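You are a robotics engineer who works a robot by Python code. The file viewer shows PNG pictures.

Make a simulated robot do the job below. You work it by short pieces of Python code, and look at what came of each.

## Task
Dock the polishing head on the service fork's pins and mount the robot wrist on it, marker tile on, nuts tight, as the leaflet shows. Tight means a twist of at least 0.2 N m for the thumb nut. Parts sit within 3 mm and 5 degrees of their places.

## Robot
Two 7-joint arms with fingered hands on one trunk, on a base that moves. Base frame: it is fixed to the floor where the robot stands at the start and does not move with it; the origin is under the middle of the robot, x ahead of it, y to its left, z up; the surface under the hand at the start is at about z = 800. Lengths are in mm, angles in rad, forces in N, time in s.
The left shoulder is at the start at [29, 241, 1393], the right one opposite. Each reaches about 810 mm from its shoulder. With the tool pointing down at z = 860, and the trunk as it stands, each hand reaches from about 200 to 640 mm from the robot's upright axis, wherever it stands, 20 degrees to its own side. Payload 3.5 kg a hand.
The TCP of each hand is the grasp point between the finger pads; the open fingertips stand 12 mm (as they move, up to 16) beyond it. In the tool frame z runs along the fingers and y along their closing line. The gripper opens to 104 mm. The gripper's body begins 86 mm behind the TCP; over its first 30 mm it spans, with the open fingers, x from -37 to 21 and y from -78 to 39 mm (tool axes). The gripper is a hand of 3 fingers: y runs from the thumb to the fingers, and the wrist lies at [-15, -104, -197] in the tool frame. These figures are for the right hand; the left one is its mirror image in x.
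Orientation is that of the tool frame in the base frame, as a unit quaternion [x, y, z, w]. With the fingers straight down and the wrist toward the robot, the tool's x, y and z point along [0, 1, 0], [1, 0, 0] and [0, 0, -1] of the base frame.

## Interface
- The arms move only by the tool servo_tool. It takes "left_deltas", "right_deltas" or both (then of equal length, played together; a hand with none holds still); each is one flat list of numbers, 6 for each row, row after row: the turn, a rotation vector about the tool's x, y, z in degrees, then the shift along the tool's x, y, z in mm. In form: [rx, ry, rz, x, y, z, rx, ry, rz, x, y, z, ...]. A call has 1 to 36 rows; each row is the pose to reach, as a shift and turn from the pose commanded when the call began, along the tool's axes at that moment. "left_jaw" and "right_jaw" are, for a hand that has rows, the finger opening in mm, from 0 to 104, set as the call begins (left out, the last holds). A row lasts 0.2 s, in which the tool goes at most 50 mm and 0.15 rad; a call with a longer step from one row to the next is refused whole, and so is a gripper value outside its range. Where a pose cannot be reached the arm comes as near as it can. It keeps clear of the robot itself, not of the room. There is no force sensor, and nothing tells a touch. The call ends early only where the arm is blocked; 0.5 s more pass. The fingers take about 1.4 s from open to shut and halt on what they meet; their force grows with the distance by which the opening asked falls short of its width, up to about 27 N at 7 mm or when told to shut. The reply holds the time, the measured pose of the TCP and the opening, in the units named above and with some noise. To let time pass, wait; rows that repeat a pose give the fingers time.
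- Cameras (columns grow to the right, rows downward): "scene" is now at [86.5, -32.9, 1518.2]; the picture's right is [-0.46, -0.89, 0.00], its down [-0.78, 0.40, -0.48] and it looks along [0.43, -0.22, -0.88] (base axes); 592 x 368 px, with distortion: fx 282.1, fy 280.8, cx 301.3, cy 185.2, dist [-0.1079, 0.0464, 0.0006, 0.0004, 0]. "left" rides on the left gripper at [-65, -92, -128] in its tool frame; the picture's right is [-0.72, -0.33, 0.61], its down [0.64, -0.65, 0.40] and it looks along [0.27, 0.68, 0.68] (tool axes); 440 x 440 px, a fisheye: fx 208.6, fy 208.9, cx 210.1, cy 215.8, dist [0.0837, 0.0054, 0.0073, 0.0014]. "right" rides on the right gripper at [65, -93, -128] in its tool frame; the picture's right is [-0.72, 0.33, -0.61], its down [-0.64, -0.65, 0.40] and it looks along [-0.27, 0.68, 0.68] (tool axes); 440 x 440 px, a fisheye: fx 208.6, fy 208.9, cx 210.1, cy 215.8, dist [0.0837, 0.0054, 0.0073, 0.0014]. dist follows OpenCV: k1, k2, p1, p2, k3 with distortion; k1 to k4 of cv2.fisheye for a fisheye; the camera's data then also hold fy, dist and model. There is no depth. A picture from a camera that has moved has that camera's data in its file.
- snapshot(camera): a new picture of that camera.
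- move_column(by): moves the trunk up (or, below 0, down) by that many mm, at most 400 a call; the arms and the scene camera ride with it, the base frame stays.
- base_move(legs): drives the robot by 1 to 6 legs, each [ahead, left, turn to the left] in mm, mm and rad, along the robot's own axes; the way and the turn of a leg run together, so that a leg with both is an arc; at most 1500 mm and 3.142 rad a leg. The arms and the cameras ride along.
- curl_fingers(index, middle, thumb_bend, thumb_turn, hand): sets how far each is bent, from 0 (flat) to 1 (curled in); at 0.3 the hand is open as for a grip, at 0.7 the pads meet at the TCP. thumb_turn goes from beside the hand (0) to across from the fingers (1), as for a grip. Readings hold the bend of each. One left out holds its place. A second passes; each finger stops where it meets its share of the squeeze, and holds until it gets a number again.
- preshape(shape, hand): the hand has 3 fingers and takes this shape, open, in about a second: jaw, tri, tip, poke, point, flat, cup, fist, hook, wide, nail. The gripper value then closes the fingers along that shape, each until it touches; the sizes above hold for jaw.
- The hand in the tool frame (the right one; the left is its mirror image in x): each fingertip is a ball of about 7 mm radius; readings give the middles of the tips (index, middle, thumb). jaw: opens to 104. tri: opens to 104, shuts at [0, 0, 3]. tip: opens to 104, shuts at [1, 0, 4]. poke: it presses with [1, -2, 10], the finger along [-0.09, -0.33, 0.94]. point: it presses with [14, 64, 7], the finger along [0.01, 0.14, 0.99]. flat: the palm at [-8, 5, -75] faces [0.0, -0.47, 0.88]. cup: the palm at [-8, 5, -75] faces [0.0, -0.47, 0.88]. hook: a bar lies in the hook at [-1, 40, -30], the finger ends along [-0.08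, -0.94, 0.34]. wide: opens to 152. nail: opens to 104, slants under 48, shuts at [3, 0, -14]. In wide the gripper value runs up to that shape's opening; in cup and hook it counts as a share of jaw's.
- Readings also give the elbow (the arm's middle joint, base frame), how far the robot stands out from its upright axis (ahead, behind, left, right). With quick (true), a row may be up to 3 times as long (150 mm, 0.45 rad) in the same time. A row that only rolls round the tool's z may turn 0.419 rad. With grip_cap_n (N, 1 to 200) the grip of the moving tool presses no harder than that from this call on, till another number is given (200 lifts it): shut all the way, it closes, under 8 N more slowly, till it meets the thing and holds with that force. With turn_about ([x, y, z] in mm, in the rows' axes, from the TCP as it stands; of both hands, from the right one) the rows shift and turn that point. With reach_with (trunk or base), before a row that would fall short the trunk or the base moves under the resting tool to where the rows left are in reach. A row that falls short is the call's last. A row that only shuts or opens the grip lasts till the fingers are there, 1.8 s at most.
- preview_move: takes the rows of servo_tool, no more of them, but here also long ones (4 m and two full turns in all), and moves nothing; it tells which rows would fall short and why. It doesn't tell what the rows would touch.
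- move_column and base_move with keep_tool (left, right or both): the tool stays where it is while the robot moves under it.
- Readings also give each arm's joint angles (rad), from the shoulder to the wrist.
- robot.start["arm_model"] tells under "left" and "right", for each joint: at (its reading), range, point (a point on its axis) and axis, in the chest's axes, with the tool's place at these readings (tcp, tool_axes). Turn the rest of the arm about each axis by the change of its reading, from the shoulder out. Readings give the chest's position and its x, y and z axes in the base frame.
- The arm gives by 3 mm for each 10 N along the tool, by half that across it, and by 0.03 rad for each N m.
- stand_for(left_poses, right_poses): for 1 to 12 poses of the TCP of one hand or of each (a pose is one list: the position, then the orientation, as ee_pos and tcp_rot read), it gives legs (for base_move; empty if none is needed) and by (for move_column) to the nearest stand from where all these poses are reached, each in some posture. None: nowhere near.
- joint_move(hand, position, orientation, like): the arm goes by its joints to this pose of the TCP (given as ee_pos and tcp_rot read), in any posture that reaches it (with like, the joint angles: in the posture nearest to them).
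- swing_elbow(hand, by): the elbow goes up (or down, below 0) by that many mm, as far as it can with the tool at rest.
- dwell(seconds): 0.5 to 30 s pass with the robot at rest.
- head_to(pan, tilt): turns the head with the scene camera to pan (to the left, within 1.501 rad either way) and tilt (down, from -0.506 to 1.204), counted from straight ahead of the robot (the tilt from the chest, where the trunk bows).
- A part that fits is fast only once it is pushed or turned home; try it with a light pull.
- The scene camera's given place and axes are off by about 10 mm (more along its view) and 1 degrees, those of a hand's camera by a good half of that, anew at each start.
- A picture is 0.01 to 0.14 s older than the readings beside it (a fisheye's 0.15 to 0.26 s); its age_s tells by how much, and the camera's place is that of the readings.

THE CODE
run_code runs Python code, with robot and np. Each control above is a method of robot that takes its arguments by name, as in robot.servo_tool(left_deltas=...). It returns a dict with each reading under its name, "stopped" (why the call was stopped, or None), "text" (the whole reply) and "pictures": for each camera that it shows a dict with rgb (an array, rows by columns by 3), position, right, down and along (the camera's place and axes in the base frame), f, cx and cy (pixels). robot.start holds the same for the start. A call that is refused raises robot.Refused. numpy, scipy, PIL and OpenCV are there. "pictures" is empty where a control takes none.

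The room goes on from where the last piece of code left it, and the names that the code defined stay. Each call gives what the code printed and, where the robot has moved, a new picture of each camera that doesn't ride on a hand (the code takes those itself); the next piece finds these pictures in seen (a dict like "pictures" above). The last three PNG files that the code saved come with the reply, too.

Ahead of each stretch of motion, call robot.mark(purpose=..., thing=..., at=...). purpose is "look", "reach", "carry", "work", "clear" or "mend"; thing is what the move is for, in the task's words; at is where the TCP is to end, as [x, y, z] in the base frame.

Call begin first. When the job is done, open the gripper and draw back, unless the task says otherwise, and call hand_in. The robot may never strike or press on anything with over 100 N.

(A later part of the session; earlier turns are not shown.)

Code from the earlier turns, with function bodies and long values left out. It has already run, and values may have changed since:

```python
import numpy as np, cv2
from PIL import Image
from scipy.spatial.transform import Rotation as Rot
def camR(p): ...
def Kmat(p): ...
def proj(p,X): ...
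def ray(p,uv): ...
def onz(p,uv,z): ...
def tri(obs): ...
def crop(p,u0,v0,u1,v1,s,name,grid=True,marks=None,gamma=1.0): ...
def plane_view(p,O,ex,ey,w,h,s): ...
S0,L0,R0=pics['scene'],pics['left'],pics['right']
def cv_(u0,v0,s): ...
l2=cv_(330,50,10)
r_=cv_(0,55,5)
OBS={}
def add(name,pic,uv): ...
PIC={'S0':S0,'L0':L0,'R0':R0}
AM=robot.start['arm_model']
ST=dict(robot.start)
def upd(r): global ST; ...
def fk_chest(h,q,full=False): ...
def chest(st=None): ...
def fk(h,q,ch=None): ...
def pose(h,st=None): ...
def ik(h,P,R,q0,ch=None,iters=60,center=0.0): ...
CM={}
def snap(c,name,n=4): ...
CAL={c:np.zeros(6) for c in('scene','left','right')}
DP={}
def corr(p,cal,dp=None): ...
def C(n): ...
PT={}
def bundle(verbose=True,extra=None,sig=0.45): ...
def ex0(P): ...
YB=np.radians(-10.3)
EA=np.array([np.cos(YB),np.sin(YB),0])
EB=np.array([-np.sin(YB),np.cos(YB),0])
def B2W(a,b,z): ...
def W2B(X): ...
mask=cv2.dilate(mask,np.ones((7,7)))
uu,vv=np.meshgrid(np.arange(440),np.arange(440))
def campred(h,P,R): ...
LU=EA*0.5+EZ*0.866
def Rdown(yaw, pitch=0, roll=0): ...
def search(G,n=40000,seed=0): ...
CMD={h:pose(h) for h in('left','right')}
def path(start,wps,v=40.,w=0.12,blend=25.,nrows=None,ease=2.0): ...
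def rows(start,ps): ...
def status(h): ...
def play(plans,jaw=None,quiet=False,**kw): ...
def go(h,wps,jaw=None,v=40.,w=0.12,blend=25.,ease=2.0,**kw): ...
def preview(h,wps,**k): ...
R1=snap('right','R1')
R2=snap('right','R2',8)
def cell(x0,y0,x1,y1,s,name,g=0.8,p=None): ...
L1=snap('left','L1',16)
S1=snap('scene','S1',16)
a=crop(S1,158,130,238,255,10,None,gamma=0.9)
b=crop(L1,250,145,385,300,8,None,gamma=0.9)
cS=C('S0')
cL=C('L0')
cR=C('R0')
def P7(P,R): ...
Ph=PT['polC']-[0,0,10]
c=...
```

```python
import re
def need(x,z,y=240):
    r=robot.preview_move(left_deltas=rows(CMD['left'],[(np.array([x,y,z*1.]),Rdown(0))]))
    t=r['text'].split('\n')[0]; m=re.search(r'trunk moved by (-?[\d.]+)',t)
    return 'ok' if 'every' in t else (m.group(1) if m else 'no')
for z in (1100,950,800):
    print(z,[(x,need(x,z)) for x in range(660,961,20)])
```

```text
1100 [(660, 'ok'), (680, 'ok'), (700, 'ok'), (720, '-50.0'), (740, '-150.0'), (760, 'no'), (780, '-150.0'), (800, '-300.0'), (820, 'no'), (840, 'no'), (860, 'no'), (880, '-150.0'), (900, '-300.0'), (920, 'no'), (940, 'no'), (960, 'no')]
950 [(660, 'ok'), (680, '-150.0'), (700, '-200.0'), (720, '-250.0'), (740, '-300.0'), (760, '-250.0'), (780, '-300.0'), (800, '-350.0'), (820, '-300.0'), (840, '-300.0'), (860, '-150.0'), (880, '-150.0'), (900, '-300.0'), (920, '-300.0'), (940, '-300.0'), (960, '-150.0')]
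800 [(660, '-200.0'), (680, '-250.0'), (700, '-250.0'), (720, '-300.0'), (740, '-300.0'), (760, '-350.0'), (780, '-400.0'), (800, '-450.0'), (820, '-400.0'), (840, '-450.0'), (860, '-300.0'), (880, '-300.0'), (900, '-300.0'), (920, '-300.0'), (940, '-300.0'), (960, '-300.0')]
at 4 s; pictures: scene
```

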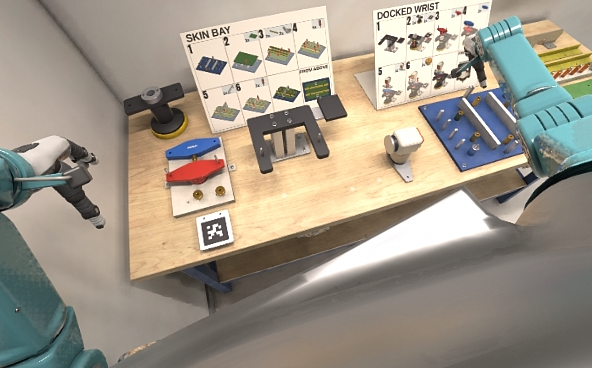

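```python
for x,z in [(720,950),(740,950),(760,950),(780,950),(800,950),(820,950),(740,800),(760,800),(780,800),(800,800),(820,800),(720,1100),(740,1100),(780,1100)]:
    r=robot.preview_move(left_deltas=rows(CMD['left'],[(np.array([x,240,z*1.]),Rdown(0))])); print(x,z,r['text'].split('\n')[0][70:260])
```

```text
720 950 by 54.0 mm and 0.0 rad; the last pose is in reach with the trunk moved by -250.0 mm; with reach_with the robot looks for a place from which the rows are in reach)
740 950 by 74.0 mm and 0.0 rad; the last pose is in reach with the trunk moved by -300.0 mm; with reach_with the robot looks for a place from which the rows are in reach)
760 950 by 93.0 mm and 0.0 rad; the last pose is in reach with the trunk moved by -250.0 mm; with reach_with the robot looks for a place from which the rows are in reach)
780 950 by 112.0 mm and 0.0 rad; the last pose is in reach with the trunk moved by -300.0 mm; with reach_with the robot looks for a place from which the rows are in reach)
800 950 by 130.0 mm and 0.0 rad; the last pose is in reach with the trunk moved by -350.0 mm; with reach_with the robot looks for a place from which the rows are in reach)
820 950 by 149.0 mm and 0.0 rad; no clear posture reaches the last pose from here; it does with the base 100.0 mm ahead and 0.0 to the left and the trunk moved by -300.0; with reach_with the robot l
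740 800 by 148.0 mm and 0.0 rad; the last pose is in reach with the trunk moved by -300.0 mm; with reach_with the robot looks for a place from which the rows are in reach)
760 800 by 165.0 mm and 0.0 rad; the last pose is in reach with the trunk moved by -350.0 mm; with reach_with the robot looks for a place from which the rows are in reach)
780 800 by 182.0 mm and 0.0 rad; the last pose is in reach with the trunk moved by -400.0 mm; with reach_with the robot looks for a place from which the rows are in reach)
800 800 by 199.0 mm and 0.0 rad; the last pose is in reach with the trunk moved by -450.0 mm; with reach_with the robot looks for a place from which the rows are in reach)
820 800 by 216.0 mm and 0.0 rad; the last pose is in reach with the trunk moved by -400.0 mm; with reach_with the robot looks for a place from which the rows are in reach)
720 1100 by 11.0 mm and 0.0 rad; the last pose is in reach with the trunk moved by -50.0 mm; with reach_with the robot looks for a place from which the rows are in reach)
740 1100 by 31.0 mm and 0.0 rad; the last pose is in reach with the trunk moved by -150.0 mm; with reach_with the robot looks for a place from which the rows are in reach)
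780 1100 by 71.0 mm and 0.0 rad; no clear posture reaches the last pose from here; it does with the base 100.0 mm ahead and 0.0 to the left and the trunk moved by -150.0; with reach_with the robot lo
at 4 s; pictures: scene
```

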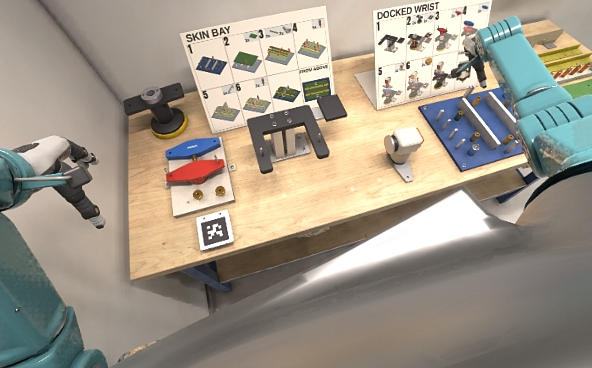

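```python
def Rb(yaw,pitch=0,roll=0): return Rdown(yaw+np.degrees(YB),pitch,roll)
def chest_for(a,b,hd,dz):
    Rz=Rot.from_euler('z',np.radians(hd)+YB).as_matrix(); adv=-0.2*dz if dz<0 else 0
    return B2W(a,b,0)+Rz@np.array([11+adv,0,1394.5+dz]), Rz@Rot.from_euler('y',0.026+adv/450).as_matrix()
def margin(h,q):
    rg=np.array(AM[h]['range']); m=np.minimum(q-rg[:,0],rg[:,1]-q); m[3]=min(q[3]-0.3,rg[3,1]-q[3]); return m
SEEDS=[[.4,.2,-.3,1.8,0,-1.6,.3],[.5,.9,.5,1.5,.5,-1.2,0],[.5,1.2,.9,1.5,.3,-1.,0],[.9,.3,0,1.,0,-1.2,0]]
def best(h,P,R,ch):
    b=None
    for s0 in SEEDS[:3]:
        q,e,ea=ik(h,P,R,s0,ch=ch,iters=50,center=0.25)
        m=margin(h,q).min() if e<1.5 and ea<1 else -e/100-ea/30-0.3
        if b is None or m>b[0]: b=(m,q)
    return b
TASK=[('pol pick60','left',(800,226,947),Rb(60)),('pol lift60','left',(790,226,1010),Rb(60)),('pol pick75','left',(800,226,947),Rb(75)),('pol place-120','left',(483,-105,1020),Rb(-120)),('pol place-105','left',(483,-105,1020),Rb(-105)),('pol front','left',(400,-105,1020),Rb(-120)),
('tile pickL','left',(387,133,830),Rb(-90)),('tile placeL','left',(600,-255,970),Rb(-90)),('tile pickR','right',(387,133,830),Rb(90)),('tile placeR','right',(600,-255,970),Rb(90)),
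('red pick','left',(563,152,862),Rb(0)),('blue pick','left',(657,155,840),Rb(0)),('blue place','left',(483,-105,1085),Rb(0)),
('wr pickR90','right',(452,-421,905),Rb(90)),('wr placeR0','right',(483,-105,1165),Rb(0)),('wr pickL0','left',(452,-421,905),Rb(0)),('wr placeL-90','left',(483,-105,1165),Rb(-90)),
('nutL-20','left',(483,-38,1065),Rb(-20,15)),('nutL-150','left',(483,-38,1065),Rb(-150,15)),('nutR20','right',(483,-172,1065),Rb(20,15)),('nutR150','right',(483,-172,1065),Rb(150,15)),('nutpickR','right',(490,99,838),Rb(50))]
for stand in [(80,-80,-20,-150),(80,-80,-20,0),(80,-80,0,-100),(80,-80,0,50)]:
    ch=chest_for(*stand); print('STAND',stand)
    for nm,h,P,R in TASK:
        m,q=best(h,B2W(*P),R,ch); el=W2B(fk(h,q,ch)[2][3]); print('  %-14s %5.2f'%(nm,m),q,el.round())
```

```text
STAND (80, -80, -20, -150)
  pol pick60      0.43 [ 0.91  0.3   0.23  1.1  -0.51 -1.58  0.92] [ 466.  137. 1067.]
  pol lift60      0.40 [ 1.03  0.13  0.5   1.23 -0.82 -1.61  0.65] [ 477.   88. 1088.]
  pol pick75      0.39 [ 1.03  0.26  0.28  0.9  -0.7  -1.62  1.16] [ 483.  119. 1094.]
  pol place-120   0.51 [ 1.06  0.74 -0.9   2.    1.65 -1.43 -0.64] [ 477.  232. 1123.]
  pol place-105   0.39 [ 0.97  0.77 -0.82  2.12  1.49 -1.39 -0.36] [ 465.  244. 1111.]
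  pol front       0.20 [ 0.99  0.75 -0.91  2.31  1.55 -1.4  -0.37] [ 468.  236. 1109.]
  tile pickL      0.27 [-0.74  0.77  0.34  2.25  1.35 -1.12 -1.14] [ 165.  376. 1081.]
  tile placeL     0.63 [ 1.06  0.22 -0.82  1.36  1.1  -1.33 -0.44] [ 478.   81. 1090.]
  tile pickR     -1.30 [ 0.84 -0.4  -1.58  1.05  1.03 -0.99 -0.39] [ 275. -253. 1048.]
  tile placeR     0.37 [ 1.32 -0.03 -0.92  0.68  1.47 -1.53 -1.35] [ 338. -395. 1158.]
  red pick        0.27 [-0.24  0.49  0.22  2.24  0.27 -1.35  0.48] [215. 284. 985.]
  blue pick       0.66 [ 0.07  0.51  0.13  1.86  0.3  -1.26  0.39] [293. 259. 981.]
  blue place      0.14 [ 2.07  0.51 -1.79  2.38  1.28 -1.68  2.19] [ 503.  153. 1347.]
  wr pickR90      0.49 [ 0.97  0.67 -0.91  1.41  1.65 -1.52 -1.37] [ 189. -555. 1095.]
  wr placeR0      0.40 [ 2.05  0.   -1.5   1.82  1.32 -1.49  1.51] [ 326. -395. 1360.]
  wr pickL0      -1.35 [ 1.09 -0.4  -1.36  0.97  0.25 -1.77  1.73] [ 385.  -88. 1104.]
  wr placeL-90    0.37 [ 1.48  0.81 -0.89  2.15  1.69 -1.45  0.11] [ 499.  240. 1219.]
  nutL-20        -1.08 [ 2.62  0.37 -2.57  2.51  0.84 -0.98  2.29] [ 426.  151. 1463.]
  nutL-150        0.30 [ 1.16  0.84 -0.92  1.76  2.2  -1.71 -1.29] [ 479.  253. 1152.]
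  nutR20          0.27 [ 1.18  0.33 -1.18  2.25  0.56 -1.49  0.92] [ 280. -486. 1115.]
  nutR150         0.00 [ 1.66 -0.26 -1.66  0.53  2.44 -2.01 -2.02] [ 358. -326. 1239.]
  nutpickR       -1.38 [ 0.98 -0.4  -1.65  0.96  0.73 -0.91  0.41] [ 298. -262. 1074.]
STAND (80, -80, -20, 0)
  pol pick60     -0.49 [ 1.07  0.33  0.13  0.13 -0.61 -0.96  1.35] [ 471.  141. 1276.]
  pol lift60      0.39 [ 0.89  0.32  0.14  0.69 -0.48 -1.3   1.15] [ 446.  146. 1230.]
  pol pick75     -0.72 [ 1.07  0.31  0.14  0.16 -0.62 -1.14  1.55] [ 470.  136. 1276.]
  pol place-120   0.62 [ 0.65  0.57 -0.81  1.69  1.37 -1.38 -1.01] [ 401.  215. 1190.]
  pol place-105   0.66 [ 0.5   0.56 -0.67  1.81  1.19 -1.35 -0.76] [ 374.  223. 1169.]
  pol front       0.51 [ 0.49  0.61 -0.82  2.    1.23 -1.35 -0.8 ] [ 370.  237. 1171.]
  tile pickL      0.81 [-0.34  0.91 -0.41  1.66  1.52 -0.66 -1.41] [ 229.  369. 1204.]
  tile placeL     0.42 [ 0.88  0.02 -0.72  0.77  1.03 -1.05 -0.91] [ 415.   39. 1213.]
  tile pickR     -2.40 [ 0.61 -0.4  -1.81  0.52  1.31 -0.67 -0.79] [ 210. -230. 1168.]
  tile placeR    -0.94 [ 1.14 -0.22 -0.78  0.15  1.26 -1.33 -1.77] [ 310. -327. 1285.]
  red pick        0.81 [-0.2   0.41  0.01  1.68  0.1  -0.87  0.51] [ 201.  260. 1118.]
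  blue pick       0.81 [ 0.15  0.4  -0.04  1.22  0.2  -0.74  0.36] [ 291.  224. 1122.]
  blue place      0.18 [ 1.24  0.54 -1.64  2.21  0.59 -1.82  1.95] [ 476.  172. 1298.]
  wr pickR90      0.35 [ 0.82  0.29 -0.72  0.65  1.35 -1.45 -1.9 ] [ 215. -458. 1203.]
  wr placeR0      0.41 [ 1.46  0.   -1.56  1.81  0.8  -1.54  1.45] [ 317. -393. 1353.]
  wr pickL0      -2.12 [ 0.92 -0.4  -1.6   0.55  0.25 -1.34  1.84] [ 337.  -71. 1226.]
  wr placeL-90    0.40 [ 0.87  0.75 -0.79  2.11  1.31 -1.37 -0.13] [ 434.  249. 1253.]
  nutL-20         0.06 [-0.18  0.32 -0.38  2.46 -0.21 -1.34  0.5 ] [ 190.  225. 1105.]
  nutL-150        0.35 [ 0.89  0.7  -1.    1.44  1.95 -1.65 -1.65] [ 436.  234. 1245.]
  nutR20          0.54 [ 0.36  0.14 -0.81  1.98  0.16 -1.2   0.24] [ 129. -375. 1115.]
  nutR150        -0.92 [ 1.3  -0.4  -1.02  0.03  1.42 -1.98 -2.41] [ 320. -274. 1330.]
  nutpickR       -2.08 [ 0.62 -0.4  -1.31  0.51  0.4  -0.54  0.05] [ 223. -235. 1178.]
STAND (80, -80, 0, -100)
  pol pick60     -0.73 [ 1.24  0.02 -0.24  0.33 -0.37 -1.24  1.23] [ 420.  159. 1202.]
  pol lift60     -0.49 [ 1.35  0.02 -0.33  0.33 -0.27 -1.33  1.2 ] [ 428.  159. 1231.]
  pol pick75     -0.94 [ 1.32 -0.03 -0.18  0.18 -0.46 -1.32  1.49] [ 426.  147. 1225.]
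  pol place-120   0.57 [ 1.16  0.25 -1.14  1.51  1.61 -1.44 -0.97] [ 401.  210. 1165.]
  pol place-105   0.63 [ 1.07  0.3  -1.07  1.66  1.44 -1.38 -0.68] [ 387.  225. 1145.]
  pol front       0.62 [ 1.07  0.34 -1.18  1.88  1.52 -1.39 -0.71] [ 384.  236. 1144.]
  tile pickL      0.63 [ 0.08  0.8  -0.48  1.89  1.29 -1.17 -1.16] [ 159.  368. 1074.]
  tile placeL    -0.37 [ 1.38 -0.4  -1.57  0.32  1.96 -0.98 -1.05] [ 389.   16. 1225.]
  tile pickR      0.18 [ 0.64 -0.22 -1.26  1.17  0.73 -0.96 -0.43] [ 295. -228. 1055.]
  tile placeR     0.54 [ 0.95  0.52 -0.74  1.27  1.45 -1.47 -1.12] [ 354. -454. 1137.]
  red pick        0.70 [ 0.2   0.33 -0.28  1.82  0.15 -1.23  0.36] [ 196.  251. 1011.]
  blue pick       0.65 [ 0.5   0.25 -0.32  1.32  0.19 -1.04  0.28] [ 278.  226. 1037.]
  blue place      0.39 [ 1.76  0.16 -1.71  2.04  1.01 -1.61  1.91] [ 431.  182. 1326.]
  wr pickR90      0.59 [ 0.26  0.97 -0.3   1.64  1.62 -1.42 -1.4 ] [ 191. -565. 1124.]
  wr placeR0      0.36 [ 1.99  0.35 -1.64  2.16  1.24 -1.58  1.81] [ 407. -397. 1392.]
  wr pickL0      -2.56 [ 1.09 -0.4  -1.77  1.25  0.53 -1.74  1.84] [ 355.   17. 1149.]
  wr placeL-90    0.61 [ 1.42  0.35 -1.07  1.8   1.57 -1.39 -0.19] [ 419.  240. 1242.]
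  nutL-20         0.10 [ 0.75  0.44 -1.01  2.42  0.19 -1.7   0.9 ] [ 322.  266. 1083.]
  nutL-150        0.21 [ 1.32  0.27 -1.23  1.18  2.11 -1.8  -1.61] [ 417.  215. 1209.]
  nutR20          0.01 [ 0.34  0.24 -0.52  2.5   0.12 -1.71  0.35] [ 233. -378. 1013.]
  nutR150         0.19 [ 1.34  0.41 -1.27  1.26  2.16 -1.82 -1.66] [ 408. -415. 1215.]
  nutpickR        0.22 [ 0.69 -0.18 -1.21  1.16  0.31 -0.95  0.35] [ 310. -240. 1062.]
STAND (80, -80, 0, 50)
  pol pick60     -1.54 [ 1.14  0.02 -0.11  0.03 -0.52 -0.91  1.36] [ 394.  163. 1336.]
  pol lift60     -1.16 [ 1.21  0.   -0.13  0.03 -0.5  -0.99  1.35] [ 401.  157. 1358.]
  pol pick75     -1.72 [ 1.07 -0.01  0.06  0.18 -0.69 -1.13  1.58] [ 387.  159. 1318.]
  pol place-120   0.49 [ 0.84  0.09 -1.02  1.09  1.34 -1.39 -1.37] [ 340.  163. 1246.]
  pol place-105   0.55 [ 0.73  0.15 -0.94  1.27  1.19 -1.3  -1.09] [ 319.  182. 1225.]
  pol front       0.64 [ 0.68  0.24 -1.08  1.53  1.25 -1.36 -1.11] [ 303.  206. 1214.]
  tile pickL      0.88 [ 0.2   0.54 -0.67  1.18  1.38 -0.96 -1.64] [ 179.  301. 1184.]
  tile placeL    -1.55 [ 0.96 -0.4  -0.93  0.17  1.16 -0.88 -1.25] [ 337.   21. 1298.]
  tile pickR     -0.83 [ 0.64 -0.4  -1.6   0.36  1.47 -0.41 -1.03] [ 264. -176. 1226.]
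  tile placeR     0.20 [ 0.9   0.2  -0.59  0.5   1.27 -1.29 -1.68] [ 355. -366. 1270.]
  red pick        0.63 [ 0.25  0.23 -0.37  1.15  0.08 -0.67  0.37] [ 203.  219. 1161.]
  blue pick      -0.48 [ 0.78  0.01  0.11  0.15 -0.01 -0.26 -0.1 ] [ 338.  166. 1243.]
  blue place      0.31 [ 0.35 -0.09 -0.84  1.83 -0.3  -1.66  0.78] [ 223.  112. 1167.]
  wr pickR90      0.71 [ 0.36  0.66 -0.45  1.02  1.47 -1.3  -1.82] [ 215. -497. 1221.]
  wr placeR0      0.33 [ 1.32  0.36 -1.59  2.08  0.64 -1.68  1.67] [ 392. -400. 1363.]
  wr pickL0      -4.81 [ 0.61 -0.4  -1.37  0.57 -0.26 -1.54  1.58] [ 263.   17. 1225.]
  wr placeL-90    0.67 [ 0.96  0.3  -1.01  1.7   1.25 -1.34 -0.45] [ 357.  227. 1281.]
  nutL-20         0.44 [ 0.07  0.21 -0.66  2.08 -0.14 -1.13  0.41] [ 146.  206. 1146.]
  nutL-150        0.18 [ 1.07  0.02 -1.13  0.6   1.72 -1.82 -2.07] [ 379.  141. 1303.]
  nutR20          0.37 [-0.1   0.11 -0.37  2.14  0.01 -1.08  0.06] [ 101. -343. 1142.]
  nutR150         0.18 [ 1.07  0.18 -1.21  0.74  1.82 -1.83 -2.07] [ 377. -348. 1302.]
  nutpickR       -0.75 [ 0.7  -0.4  -1.62  0.29  0.67 -0.26  0.32] [ 276. -176. 1235.]
at 4 s; pictures: none, as the robot has not moved
```

```python
MASK={'right':mask,'left':None}
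polyL=np.array([(0,630),(210,555),(330,508),(400,510),(480,545),(530,565),(605,610),(600,660),(560,690),(490,680),(420,640),(380,660),(480,720),(545,820),(585,865),(690,910),(740,990),(740,1035),(690,1035),(600,1010),(480,950),(290,835),(250,920),(100,1070),(60,1160),(0,1180)])/3
mL=np.zeros((440,440),np.uint8); cv2.fillPoly(mL,[polyL.astype(np.int32)],1); mL=cv2.dilate(mL,np.ones((7,7))); mL[np.hypot(uu-210,vv-216)>255]=1; MASK['left']=mL
def patch(p,X,ex,ey,half,s):
    n=int(half*s); a=np.arange(-n,n+1)/s; A,B_=np.meshgrid(a,a)
    uv=proj(p,X+A[...,None]*ex+B_[...,None]*ey).astype(np.float32)
    H,W=p['rgb'].shape[:2]
    if uv[...,0].min()<1 or uv[...,1].min()<1 or uv[...,0].max()>W-2 or uv[...,1].max()>H-2: return None
    if ((X-p['position'])@p['along'])<0.3*np.linalg.norm(X-p['position']): return None
    g=cv2.remap(np.ascontiguousarray(p['rgb']),uv[...,0],uv[...,1],cv2.INTER_CUBIC).astype(np.float32)
    return g
def scale_at(p,X,ex,ey):
    u=proj(p,X); return np.linalg.svd(np.stack([proj(p,X+ex)-u,proj(p,X+ey)-u],1),compute_uv=False)[1]
def match(pr,Xr,p,X,ex,ey,half=20,srch=14,s=2.,thr=0.85):
    T=patch(pr,Xr,ex,ey,half,s); I=patch(p,X,ex,ey,half+srch,s)
    if T is None or I is None: return None
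    s1=scale_at(pr,Xr,ex,ey); s2=scale_at(p,X,ex,ey)
    sg=0.6*s*np.sqrt(abs(1/s1**2-1/s2**2))+1e-3
    if s1>s2: T=cv2.GaussianBlur(T,(0,0),sg)
    else: I=cv2.GaussianBlur(I,(0,0),sg)
    m=cv2.matchTemplate(I,T,cv2.TM_CCOEFF_NORMED); _,mx,_,(x,y)=cv2.minMaxLoc(m)
    if mx<thr or x in(0,m.shape[1]-1) or y in(0,m.shape[0]-1): return None
    dx=0.5*(m[y,x-1]-m[y,x+1])/(m[y,x-1]-2*m[y,x]+m[y,x+1]); dy=0.5*(m[y-1,x]-m[y+1,x])/(m[y-1,x]-2*m[y,x]+m[y+1,x])
    c=(m.shape[0]-1)/2
    return proj(p,X+ex*(x+dx-c)/s+ey*(y+dy-c)/s),mx
def onplane(p,uv,O,n):
    d=ray(p,uv); return p['position']+d*((O-p['position'])@n)/(d@n)
FEAT={}
def newfeat(name,ref,uv,O,ex,ey,half=20):
    X=onplane(C(ref),uv,O,np.cross(ex,ey)); FEAT[name]=(ref,np.array(uv,float),ex,ey,half); PT[name]=X; OBS[name]=[(ref,tuple(uv))]
def automatch(n,srch=14,thr=0.85):
    p=C(n); k_=0
    for k,(ref,uv,ex,ey,half) in FEAT.items():
        if any(o[0]==n for o in OBS[k]): continue
        pr=C(ref); Xr=onplane(pr,uv,PT[k],np.cross(ex,ey))
        m=match(pr,Xr,p,PT[k],ex,ey,half,srch,thr=thr)
        if m is not None: add(k,n,tuple(m[0])); k_+=1
    return k_
SO=B2W(715.5,93.1,817.5); SU=B2W(858.8,92.2,1074.9)-SO; SU/=np.linalg.norm(SU)
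for i,uv in enumerate([(211,65),(247,61),(280,54),(311,47),(226,113),(257,104),(286,93),(316,90),(197,37),(218,33),(191,49),(227,42),(206,95),(238,87),(229,90),(261,83),(252,36),(276,32),(313,70)]):
    newfeat(f'sk{i}','S1',uv,SO,-EB,SU,24)
LO2=PT['leafBL']; 
for i,uv in enumerate([(60,56),(33,80),(110,78),(78,13),(128,92),(158,141),(110,122),(82,143),(160,172),(130,187),(185,76),(207,108),(225,44),(233,70),(245,110),(222,135),(198,152),(168,222),(191,228),(252,50),(258,88)]):
    newfeat(f'dk{i}','R2',uv,PT['n5'],-EB,LU,20)
for i,uv in enumerate([(163.5,243),(283.7,194.5),(352.5,189),(378.7,179.6)]): newfeat(f'tb{i}','S1',uv,np.array([0,0,806.]),EA,EB,22)
for n in ['L1','R0','R1','R2','S1']: print(n,automatch(n,srch=25))
crop(R1,0,130,130,240,11,'a.png',gamma=0.7); crop(R1,20,285,130,390,11,'b.png'); crop(S1,305,85,355,130,20,'c.png',gamma=0.7)
```

```text
L1 19
R0 35
R1 18
R2 0
S1 14
at 4 s; pictures: a.png, b.png, c.png
```

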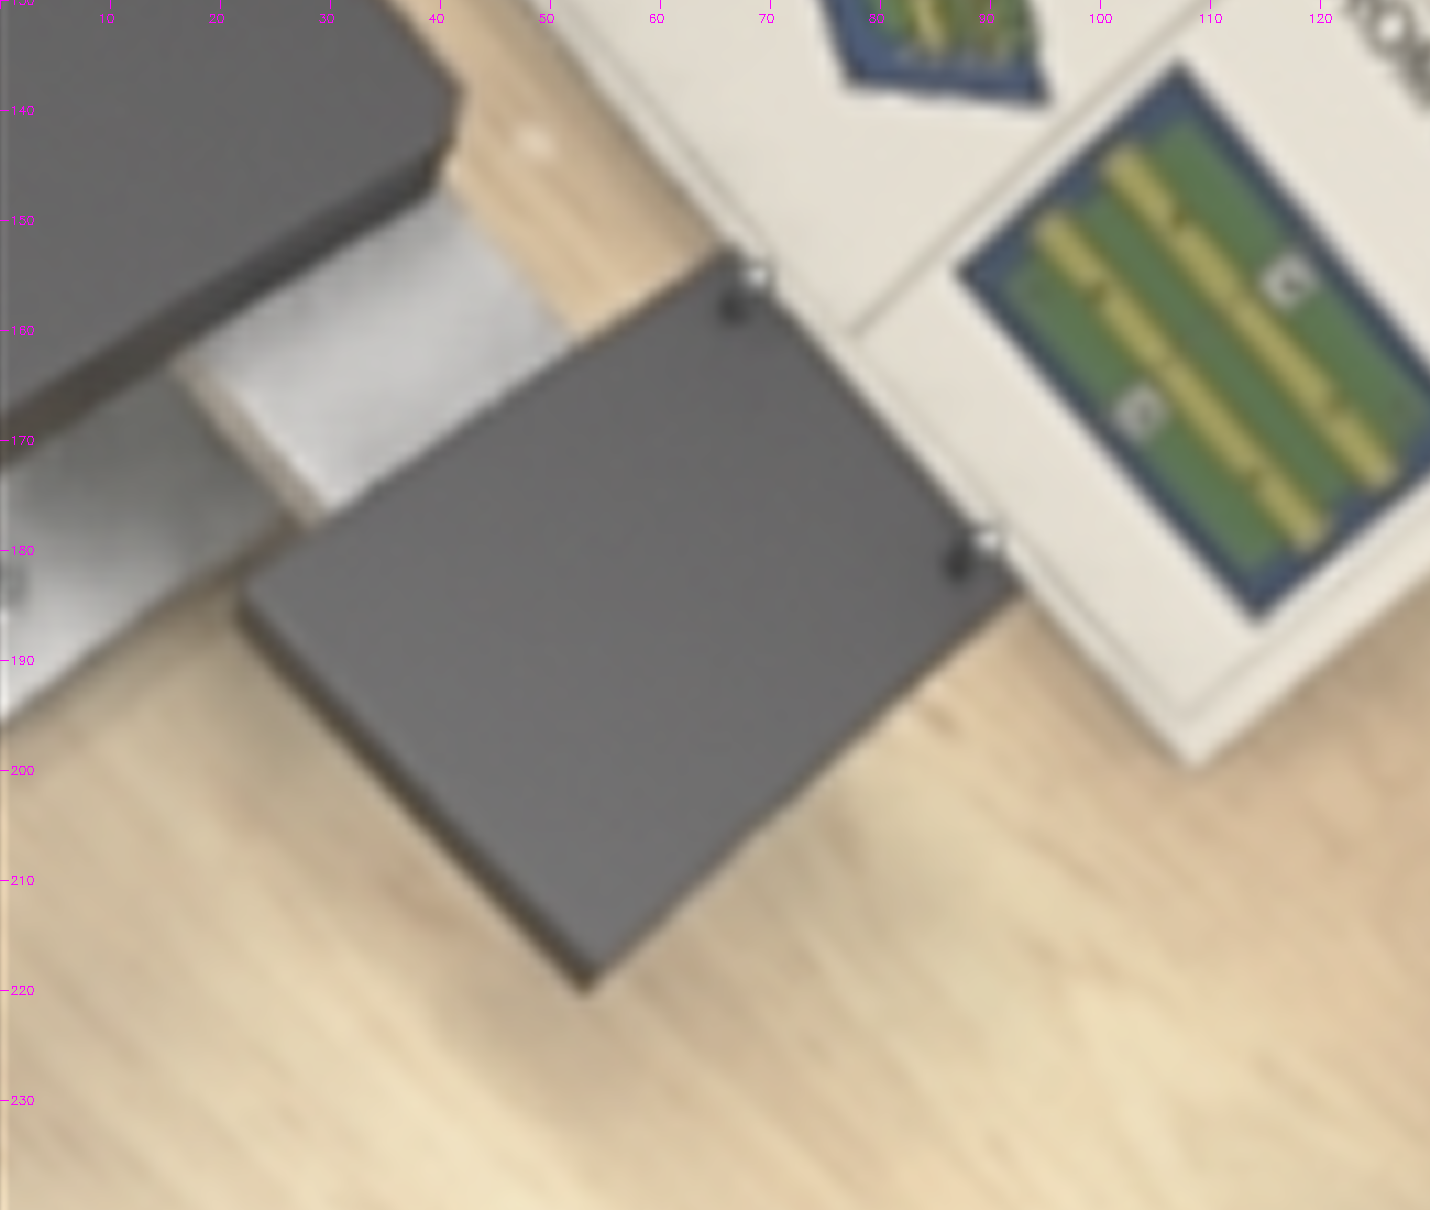

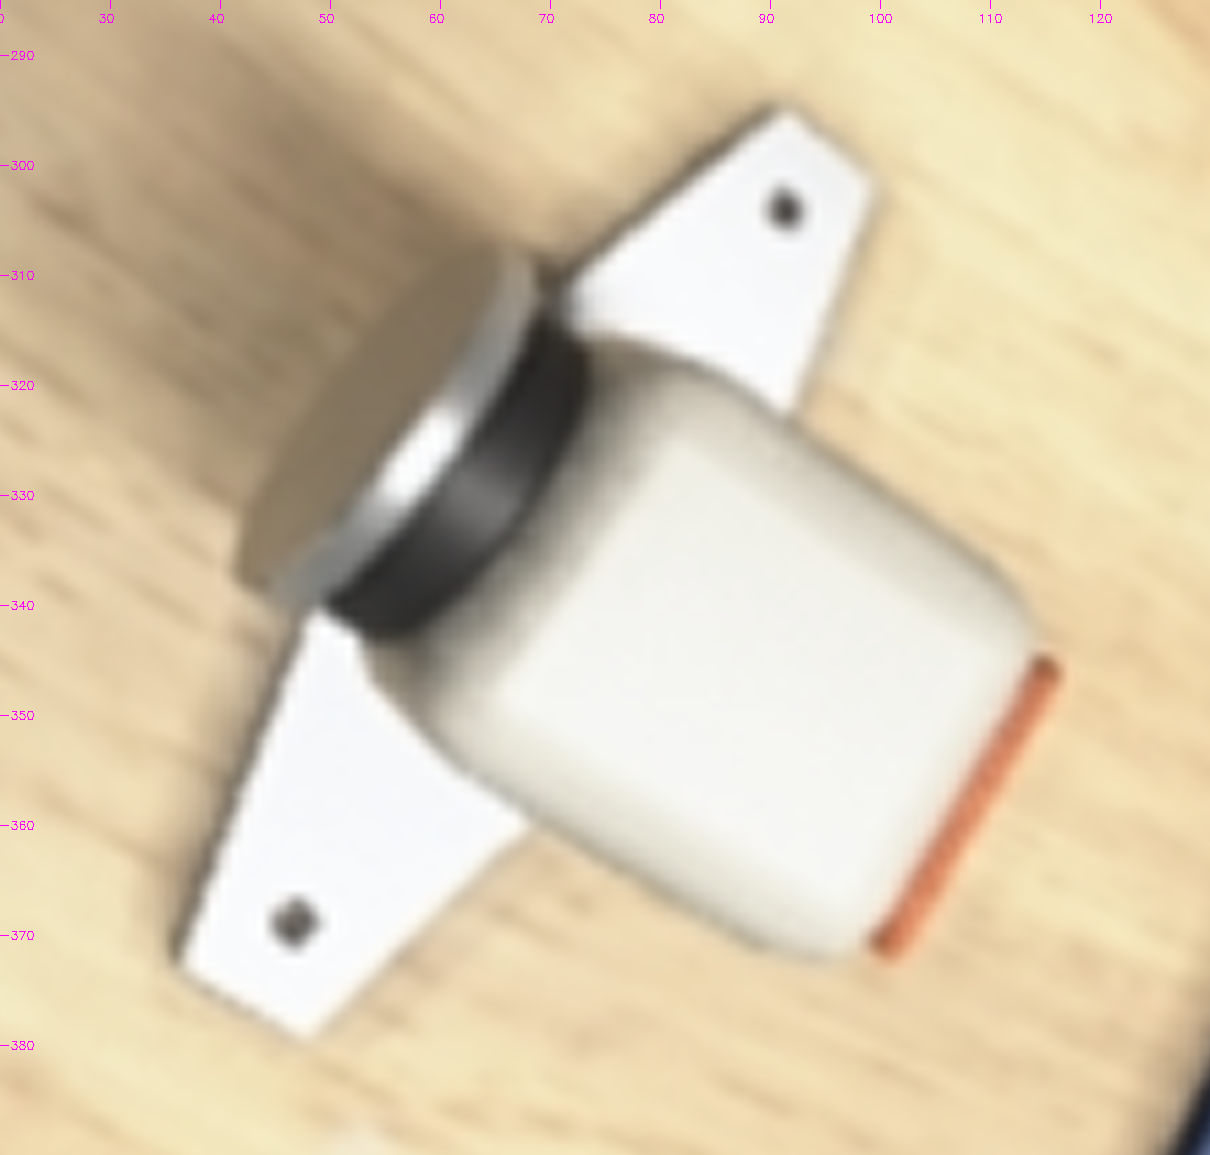

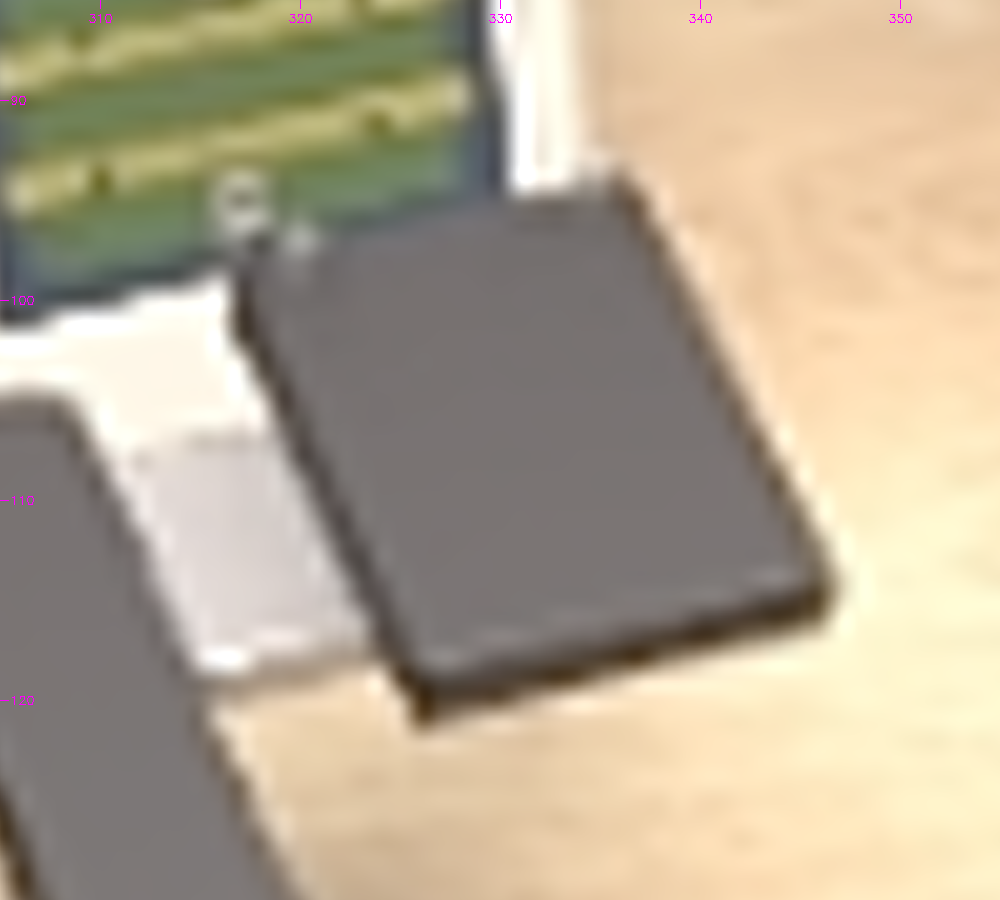

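```python
a=cv_(0,130,11); b=cv_(20,285,11); c=cv_(305,85,20)
add('tpLt','R1',a(757,275)); add('tpLb','R1',a(731,310)); add('tpRt','R1',a(988,540)); add('tpRb','R1',a(957,567))
add('tpLt','S1',c(300,238)); add('tpRt','S1',c(594,178)); add('tpLt','R0',r_(914,1110)); add('tpLb','R0',r_(899,1112)); add('tpLt','L0',l2(842,92))
add('brFL','R1',a(240,594)); add('brFR','R1',a(587,965)); add('brFL','S1',c(418,678)); add('brFR','S1',c(838,580)); add('brFL','R0',r_(760,1250))
add('wrH1','R1',b(294,922)); add('wrH2','R1',b(785,209)); add('wrH2','R0',(135+628/12,355+247/12))
add('sc2','R1',(7.0,106.5))
def ex0(P):
    o=[]
    for g in(['sc1','sc2','sc3','sc4'],['inL','inR','pinLb','pinRb'],['tag1','tag2','tag3','tag4','tileL','tileR'],['knot','spot1','spot2','tb0','tb1','tb2','tb3'],['bluL','bluR'],['polL','polR'],['redLt','redRt'],['nut1','nut2'],['pinLt','pinRt'],['tpLt','tpRt'],['brFL','brFR','tpLb'],['wrH1','wrH2']):
        z=np.array([P[k][2] for k in g if k in P]); o+=list((z-z.mean())/0.3)
    for t,b in(('pinLt','pinLb'),('pinRt','pinRb'),('tpLt','tpLb')):
        o+=list((P[t][:2]-P[b][:2])/0.3)
    return o
bundle(False,extra=ex0,sig=0.35)
def show(*ks):
    for k in ks: print(k,PT[k],W2B(PT[k]))
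show(*[k for k in PT if k[:2] not in('sk','dk')])
```

```text
scene [-0.75 -0.55  0.39] [ 3.79  0.75 -0.37]
left [-0.56 -0.09  0.11] [0.25 0.52 1.38]
right [ 0.32 -0.58 -0.16] [3.12 1.02 4.82]
L0 rms 0.20 [ 0.01  0.02 -0.03] [-0.06 -0.1   0.02] []
L1 rms 0.06 [ 0.01 -0.    0.05] [ 0.06  0.1  -0.04] []
R0 rms 0.22 [-0.11 -0.07 -0.07] [ 0.54 -0.61  0.03] []
R1 rms 0.16 [0.25 0.11 0.23] [-0.54  2.59 -0.32] []
R2 rms 0.04 [-0.03 -0.03 -0.06] [ 0.02 -0.58  0.31] []
S0 rms 0.30 [ 0.01  0.01 -0.03] [-0.04  0.03 -0.04] []
S1 rms 0.15 [ 0.   -0.    0.03] [ 0.02 -0.06  0.03] []
polL [844.59 157.07 927.39] [802.9  305.55 927.39]
polR [836.12  12.82 927.46] [820.35 162.12 927.46]
polC [836.75  84.41 946.82] [808.18 232.66 946.82]
bluL [691.83 106.39 837.48] [661.66 228.37 837.48]
bluR [667.49 -28.79 837.49] [661.88  91.02 837.49]
redLt [597.34 120.77 891.42] [566.12 225.63 891.42]
redLb [596.12 119.88 858.54] [565.08 224.53 858.54]
redRt [572.88 -14.78 891.51] [566.29  87.89 891.51]
redRb [573.18 -15.05 854.87] [566.64  87.68 854.87]
nut1 [520.08  72.48 833.64] [498.74 164.3  833.64]
nut2 [501.94  12.11 833.64] [491.68 101.66 833.64]
tileL [445.86  80.25 825.7 ] [424.32 158.67 825.7 ]
tileR [438.05  36.23 825.7 ] [424.51 113.97 825.7 ]
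tag1 [436.36  91.88 825.7 ] [412.9  168.43 825.7 ]
tag2 [424.61  27.96 825.69] [412.77 103.43 825.69]
tag3 [361.77  38.97 825.7 ] [348.98 103.02 825.7 ]
tag4 [373.14 103.7  825.71] [348.58 168.75 825.71]
sc1 [ 575.63 -191.62  951.8 ] [600.62 -85.61 951.8 ]
sc2 [ 568.51 -231.45  951.72] [ 600.73 -126.07  951.72]
sc3 [ 547.89 -186.99  951.79] [572.5  -86.01 951.79]
sc4 [ 540.47 -226.52  951.78] [ 572.26 -126.23  951.78]
pinLt [ 471.83 -121.15  978.99] [485.89 -34.84 978.99]
pinLb [ 471.97 -121.06  949.49] [486.01 -34.72 949.49]
pinRt [ 446.33 -263.22  978.87] [ 486.2  -179.18  978.87]
pinRb [ 446.59 -263.26  949.56] [ 486.47 -179.16  949.56]
inL [ 539.5  -149.48  949.52] [557.54 -50.61 949.52]
inR [ 520.33 -259.86  949.37] [ 558.41 -162.64  949.37]
trayscrewR [576.45 -44.73 805.86] [575.16  59.06 805.86]
trayc1 [497.03 155.18 815.1 ] [461.27 241.55 815.1 ]
trayc2 [466.5  -13.28 813.6 ] [461.36  70.35 813.6 ]
knot [441.67 206.81 797.79] [397.57 282.45 797.79]
leafBL [ 566.67 -560.07  804.84] [ 657.68 -449.72  804.84]
n5 [ 626.71 -589.38  909.72] [ 722.   -467.83  909.72]
blue4 [ 618.32 -915.41  993.17] [ 772.04 -790.1   993.17]
tileabove [ 545.27 -961.15  872.23] [ 708.34 -848.16  872.23]
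wrH1 [ 305.06 -488.84  808.17] [ 387.55 -426.42  808.17]
spot1 [ 338.43 -412.91  797.8 ] [ 406.81 -345.74  797.8 ]
spot2 [ 348.6  -327.7   797.77] [ 401.58 -260.08  797.77]
tb0 [441.56 207.   797.79] [397.44 282.61 797.79]
tb1 [ 422.97 -144.07  806.  ] [441.91 -66.12 806.  ]
tb2 [ 347.7  -324.32  806.  ] [ 400.08 -256.93  806.  ]
tb3 [ 338.76 -412.37  797.81] [ 407.04 -345.15  797.81]
tpLt [ 574.77 -337.97  954.7 ] [ 625.93 -229.75  954.7 ]
tpLb [ 574.83 -337.84  944.45] [ 625.97 -229.61  944.45]
tpRt [ 567.02 -381.48  954.56] [ 626.09 -273.95  954.56]
brFL [ 504.85 -317.87  944.25] [ 553.55 -222.48  944.25]
brFR [ 494.28 -374.75  944.43] [ 553.33 -280.33  944.43]
wrH2 [ 438.92 -518.53  808.18] [ 524.56 -431.69  808.18]
at 4 s; pictures: none, as the robot has not moved
```

```python
R3=snap('right','R3',8)
print(R3['position'],R2['position'],R3['age_s'],R2['age_s'],R1['age_s'])
for uv in [(60,56),(158,141),(57,192),(90,275),(330,390)]:
    x,y=uv; A=R2['rgb'][y-16:y+16,x-16:x+16].mean(2); B_=R3['rgb'][y-16:y+16,x-16:x+16].mean(2)
    print(cv2.phaseCorrelate(A,B_,cv2.createHanningWindow((32,32),cv2.CV_64F)))
```

```text
[ 391.6 -596.4 1076.9] [ 391.6 -596.4 1076.9] 0.225 0.225 0.227
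((0.006393386987111782, 0.0024291551557116264), 0.9925848918380025)
((-0.03269275726100318, -0.002339648811389594), 1.0019574114989476)
((0.0098152687074613, 0.022207642321179222), 0.9955181900875923)
((0.03995480770718807, -0.021837095870459677), 0.980776398440525)
((0.017041322609230747, 0.015727563158119295), 1.0082418889134526)
at 4 s; pictures: none, as the robot has not moved
```

```python
for n in('R0','R1','R2','L0','L1'):
    p=PIC[n]; P,R=pose(p['cam'],p['st']); print(n,R.T@(p['position']-P),np.degrees(Rot.from_matrix((R.T@camR(p))@CM[p['cam']][1].T).as_rotvec()),p['st'][p['cam']+'_tcp_rot'])
    Pf,Rf,_=fk(p['cam'],p['st'][p['cam']+'_joint angles'],chest(p['st'])); print('   fk',Pf-P,np.degrees(Rot.from_matrix(Rf@R.T).as_rotvec()),Rf.T@(p['position']-Pf))
def sync(*hs):
    for h in hs or('left','right'): CMD[h]=pose(h)
def leg_to(a,b,hd):
    x,y,th=ST['robot x, y, heading']; T=B2W(a,b,0)[:2]-[x,y]; dth=np.radians(hd)+YB-th
    d=np.array([[np.cos(th),np.sin(th)],[-np.sin(th),np.cos(th)]])@T
    V=np.array([[np.sin(dth),-(1-np.cos(dth))],[1-np.cos(dth),np.sin(dth)]])/dth if abs(dth)>1e-4 else np.eye(2)
    u=np.linalg.solve(V,d); return [float(u[0]),float(u[1]),float(dth)]
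lg=leg_to(70,-75,-22); print(lg)
robot.mark(purpose='reach',thing='polishing head',at=(PT['polC']-[0,0,5]).tolist())
r=upd(robot.base_move(legs=[lg])); print(r['text']); sync()
print(W2B(np.r_[ST['robot x, y, heading'][:2],0]),np.degrees(ST['robot x, y, heading'][2]-YB))
L2=snap('left','L2'); crop(L2,0,0,440,440,3,'a.png')
```

```text
R0 [  66.62  -92.78 -127.06] [0. 0. 0.] [0.707, 0.707, -0.001, 0.0]
   fk [ 0.32 -0.51  0.55] [-0.01 -0.08 -0.02] [  67.06  -92.95 -126.68]
R1 [  65.66  -92.54 -128.33] [ 0.08 -0.08  0.11] [0.767, 0.63, -0.079, 0.094]
   fk [-0.4   0.13  0.28] [ 0.2   0.06 -0.08] [  65.98  -92.47 -127.64]
R2 [  64.86  -94.6  -127.65] [ 0.01 -0.16 -0.  ] [0.816, 0.509, -0.204, 0.184]
   fk [-0.37 -0.22  1.49] [-0.08 -0.04 -0.06] [  65.69  -94.52 -126.68]
L0 [ -65.02  -93.18 -129.86] [0. 0. 0.] [0.707, 0.707, 0.0, -0.001]
   fk [ 0.27 -0.27  1.06] [-0.18 -0.19  0.02] [ -65.13  -93.06 -128.9 ]
L1 [ -64.92  -93.28 -129.86] [ 0.  0. -0.] [0.707, 0.707, 0.0, -0.001]
   fk [ 0.27 -0.27  1.06] [-0.18 -0.19  0.02] [ -65.03  -93.16 -128.9 ]
[79.37670538943071, -66.7311960407605, -0.5647413483941685]
time_s: 6.6
left_ee_pos: [486.1, -163.0, 1145.7]
left_tcp_rot: [0.876, 0.482, 0.0, 0.0]
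left_gripper_width: 103.7
left_shape: jaw
left_bend: [0.3, 0.3, 0.3, 0.97]
left_fingertips: [[-7.0, 58.4, 3.8], [11.2, 59.0, 4.4], [-0.1, -58.8, 1.7]]
left_joint angles: [0.368, 0.101, -0.307, 2.327, 0.002, -2.005, 0.325]
left_elbow: [325.2, 54.8, 1118.3]
right_ee_pos: [19.4, -948.6, 1011.9]
right_tcp_rot: [0.925, 0.261, -0.248, 0.12]
right_gripper_width: 103.4
right_shape: jaw
right_bend: [0.3, 0.3, 0.3, 0.97]
right_fingertips: [[5.7, 57.6, 2.3], [-10.9, 59.4, 3.9], [0.6, -59.3, 2.3]]
right_joint angles: [0.393, 0.824, 0.091, 0.915, 0.161, -0.75, 0.002]
right_elbow: [-83.2, -548.1, 1214.6]
trunk travel left (down, up): [-488.0, 266.0]
robot x, y, heading: [56.1, -84.0, -0.563]
stands out: [506.0, 240.0, 323.0, 796.0]
chest position: [64.8, -88.8, 1393.7]
chest axes: [[0.8444, -0.5351, -0.0259], [0.5353, 0.8447, -0.0004], [0.0221, -0.0135, 0.9997]]
head pan, tilt: [-0.473, 1.072]
[ 70.22 -72.62   0.  ] -21.957523865865344
at 7 s; pictures: scene, a.png
```

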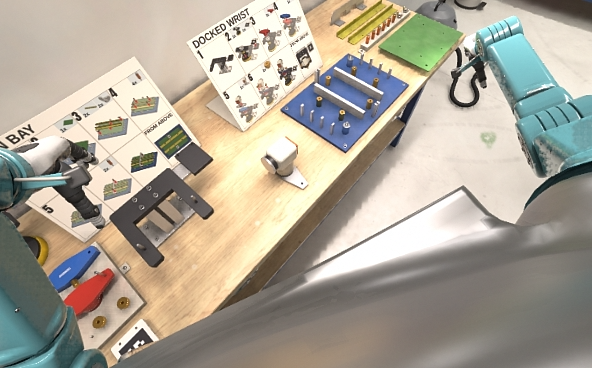

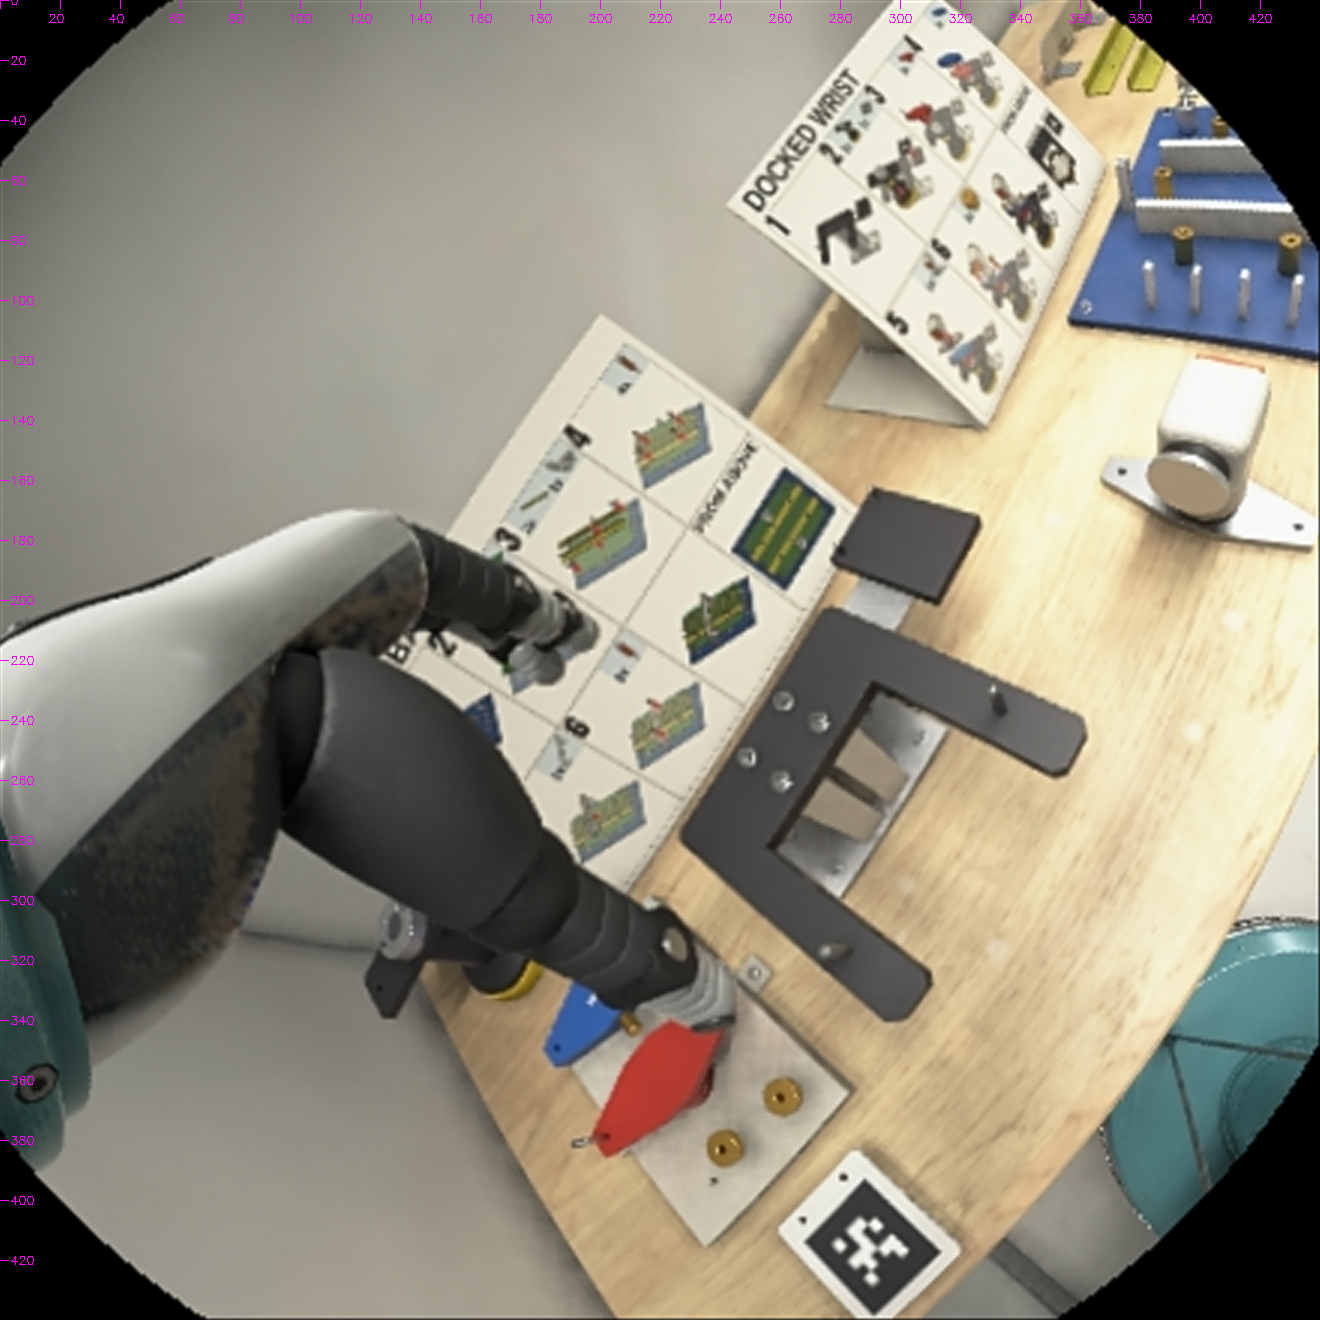

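```python
PIC['R1']['loose']=4.; PIC['R2']['loose']=2.5; PIC['L2']['loose']=5.
import inspect
def bundle(verbose=False,extra=None,sig=0.35,only=None):
    names=[k for k,o in OBS.items() if len(o)>=2]
    pn=sorted({n for k in names for n,_ in OBS[k]})
    cams=['scene','left','right']
    x0=[CAL[c] for c in cams]+[DP.get(n,np.zeros(6)) for n in pn]+[PT[k] if k in PT else tri([(C(n),uv) for n,uv in OBS[k]])[0] for k in names]
    x0=np.concatenate(x0); o1=18; o2=18+6*len(pn)
    idx={n:([],[]) for n in pn}
    for i,k in enumerate(names):
        for n,uv in OBS[k]: idx[n][0].append(i); idx[n][1].append(uv)
    for n in pn: idx[n]=(np.array(idx[n][0]),np.array(idx[n][1],float))
    sc={'scene':np.r_[[.0125]*3,6,6,10],'left':np.r_[[.007]*3,4,4,5],'right':np.r_[[.007]*3,4,4,5]}
    sp=np.r_[[.0018]*3,[.8]*3]
    def pres(n,cal,dp,X): return (proj(corr(PIC[n],cal,dp),X)-idx[n][1]).ravel()/sig
    x=x0.copy(); N=len(x); st=np.r_[[1e-5]*3,[1e-2]*3]
    for it in range(12):
        X=x[o2:].reshape(-1,3); H=np.zeros((N,N)); g=np.zeros(N); D={}
        for j,n in enumerate(pn):
            ci=cams.index(PIC[n]['cam']); cal=x[6*ci:6*ci+6]; dp=x[o1+6*j:o1+6*j+6]; ii=idx[n][0]
            e=pres(n,cal,dp,X[ii]); D[n]=e.reshape(-1,2)*sig; J=np.zeros((len(e),N))
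            for k in range(6):
                d=np.zeros(6); d[k]=st[k]
                J[:,6*ci+k]=(pres(n,cal+d,dp,X[ii])-e)/st[k]; J[:,o1+6*j+k]=(pres(n,cal,dp+d,X[ii])-e)/st[k]
            for k in range(3):
                d=np.zeros(3); d[k]=1e-2
                J[np.arange(len(e)),o2+3*np.repeat(ii,2)+k]=(pres(n,cal,dp,X[ii]+d)-e)/1e-2
            w=np.repeat(1/(1+(np.linalg.norm(e.reshape(-1,2),axis=1)/(2.5 if it>2 else 10))**2),2)
            H+=J.T@(J*w[:,None]); g+=J.T@(w*e)
            s_=sp*PIC[n].get('loose',1.); sl=np.arange(o1+6*j,o1+6*j+6); H[sl,sl]+=1/s_**2; g[sl]+=dp/s_**2
        for ci,c in enumerate(cams):
            sl=np.arange(6*ci,6*ci+6); H[sl,sl]+=1/sc[c]**2; g[sl]+=x[sl]/sc[c]**2
        if extra:
            f=lambda X: np.array(extra(dict(zip(names,X))))
            e=f(X); J=np.zeros((len(e),N))
            for i,k in enumerate(names):
                if k[:2] in('sk','dk'): continue
                for m in range(3):
                    X2=X.copy(); X2[i,m]+=1e-2; J[:,o2+3*i+m]=(f(X2)-e)/1e-2
            H+=J.T@J; g+=J.T@e
        H[np.arange(o2,N),np.arange(o2,N)]+=1e-4
        dx=-np.linalg.solve(H,g); x+=dx
        if it>3 and np.abs(dx[o2:]).max()<0.02: break
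    sd=np.sqrt(np.diag(np.linalg.inv(H)))
    for ci,c in enumerate(cams): CAL[c]=x[6*ci:6*ci+6].copy(); print(c,np.degrees(CAL[c][:3]),CAL[c][3:],'sd',np.degrees(sd[6*ci:6*ci+3]),sd[6*ci+3:6*ci+6])
    for j,n in enumerate(pn): DP[n]=x[o1+6*j:o1+6*j+6].copy()
    for k,X in zip(names,x[o2:].reshape(-1,3)): PT[k]=X.copy()
    for n in pn:
        if only and n not in only: continue
        e=np.linalg.norm(D[n],axis=1)
        print(n,len(e),'rms %.2f'%np.sqrt((e**2).mean()),np.degrees(DP[n][:3]),DP[n][3:],[(names[i],round(float(v),1)) for i,v in zip(idx[n][0],e) if v>1.0])
S2=snap('scene','S2'); PIC['S2']['loose']=5.
for n in('L2','S2'): print(automatch(n,srch=20))
LA=(B2W(770,222,1120),Rb(45)); RP=(B2W(420,-380,1110),Rb(55))
pl=path(CMD['left'],[(B2W(660,110,1160),Rb(15)),LA],blend=80); pr=path(CMD['right'],[(B2W(280,-600,1110),Rb(5,0,-10)),RP],blend=80)
n=max(len(pl),len(pr)); pl=path(CMD['left'],[(B2W(660,110,1160),Rb(15)),LA],blend=80,nrows=n)
print(n,robot.preview_move(left_deltas=rows(CMD['left'],pl),right_deltas=rows(CMD['right'],pr))['text'])
crop(L2,220,150,380,345,7,'a.png',gamma=0.8,marks=[proj(C('L2'),PT[k]) for k in PT if k[:2] not in('sk','dk')])
```

```text
32
31
19 every row is in reach
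left fingertips at the last pose, as now bent (base frame): [[848.0, 108.0, 1117.0], [840.0, 122.0, 1116.0], [749.0, 46.0, 1118.0]]
right fingertips at the last pose, as now bent (base frame): [[382.0, -404.0, 1107.0], [395.0, -415.0, 1106.0], [303.0, -491.0, 1108.0]]
at 7 s; pictures: scene, a.png
```

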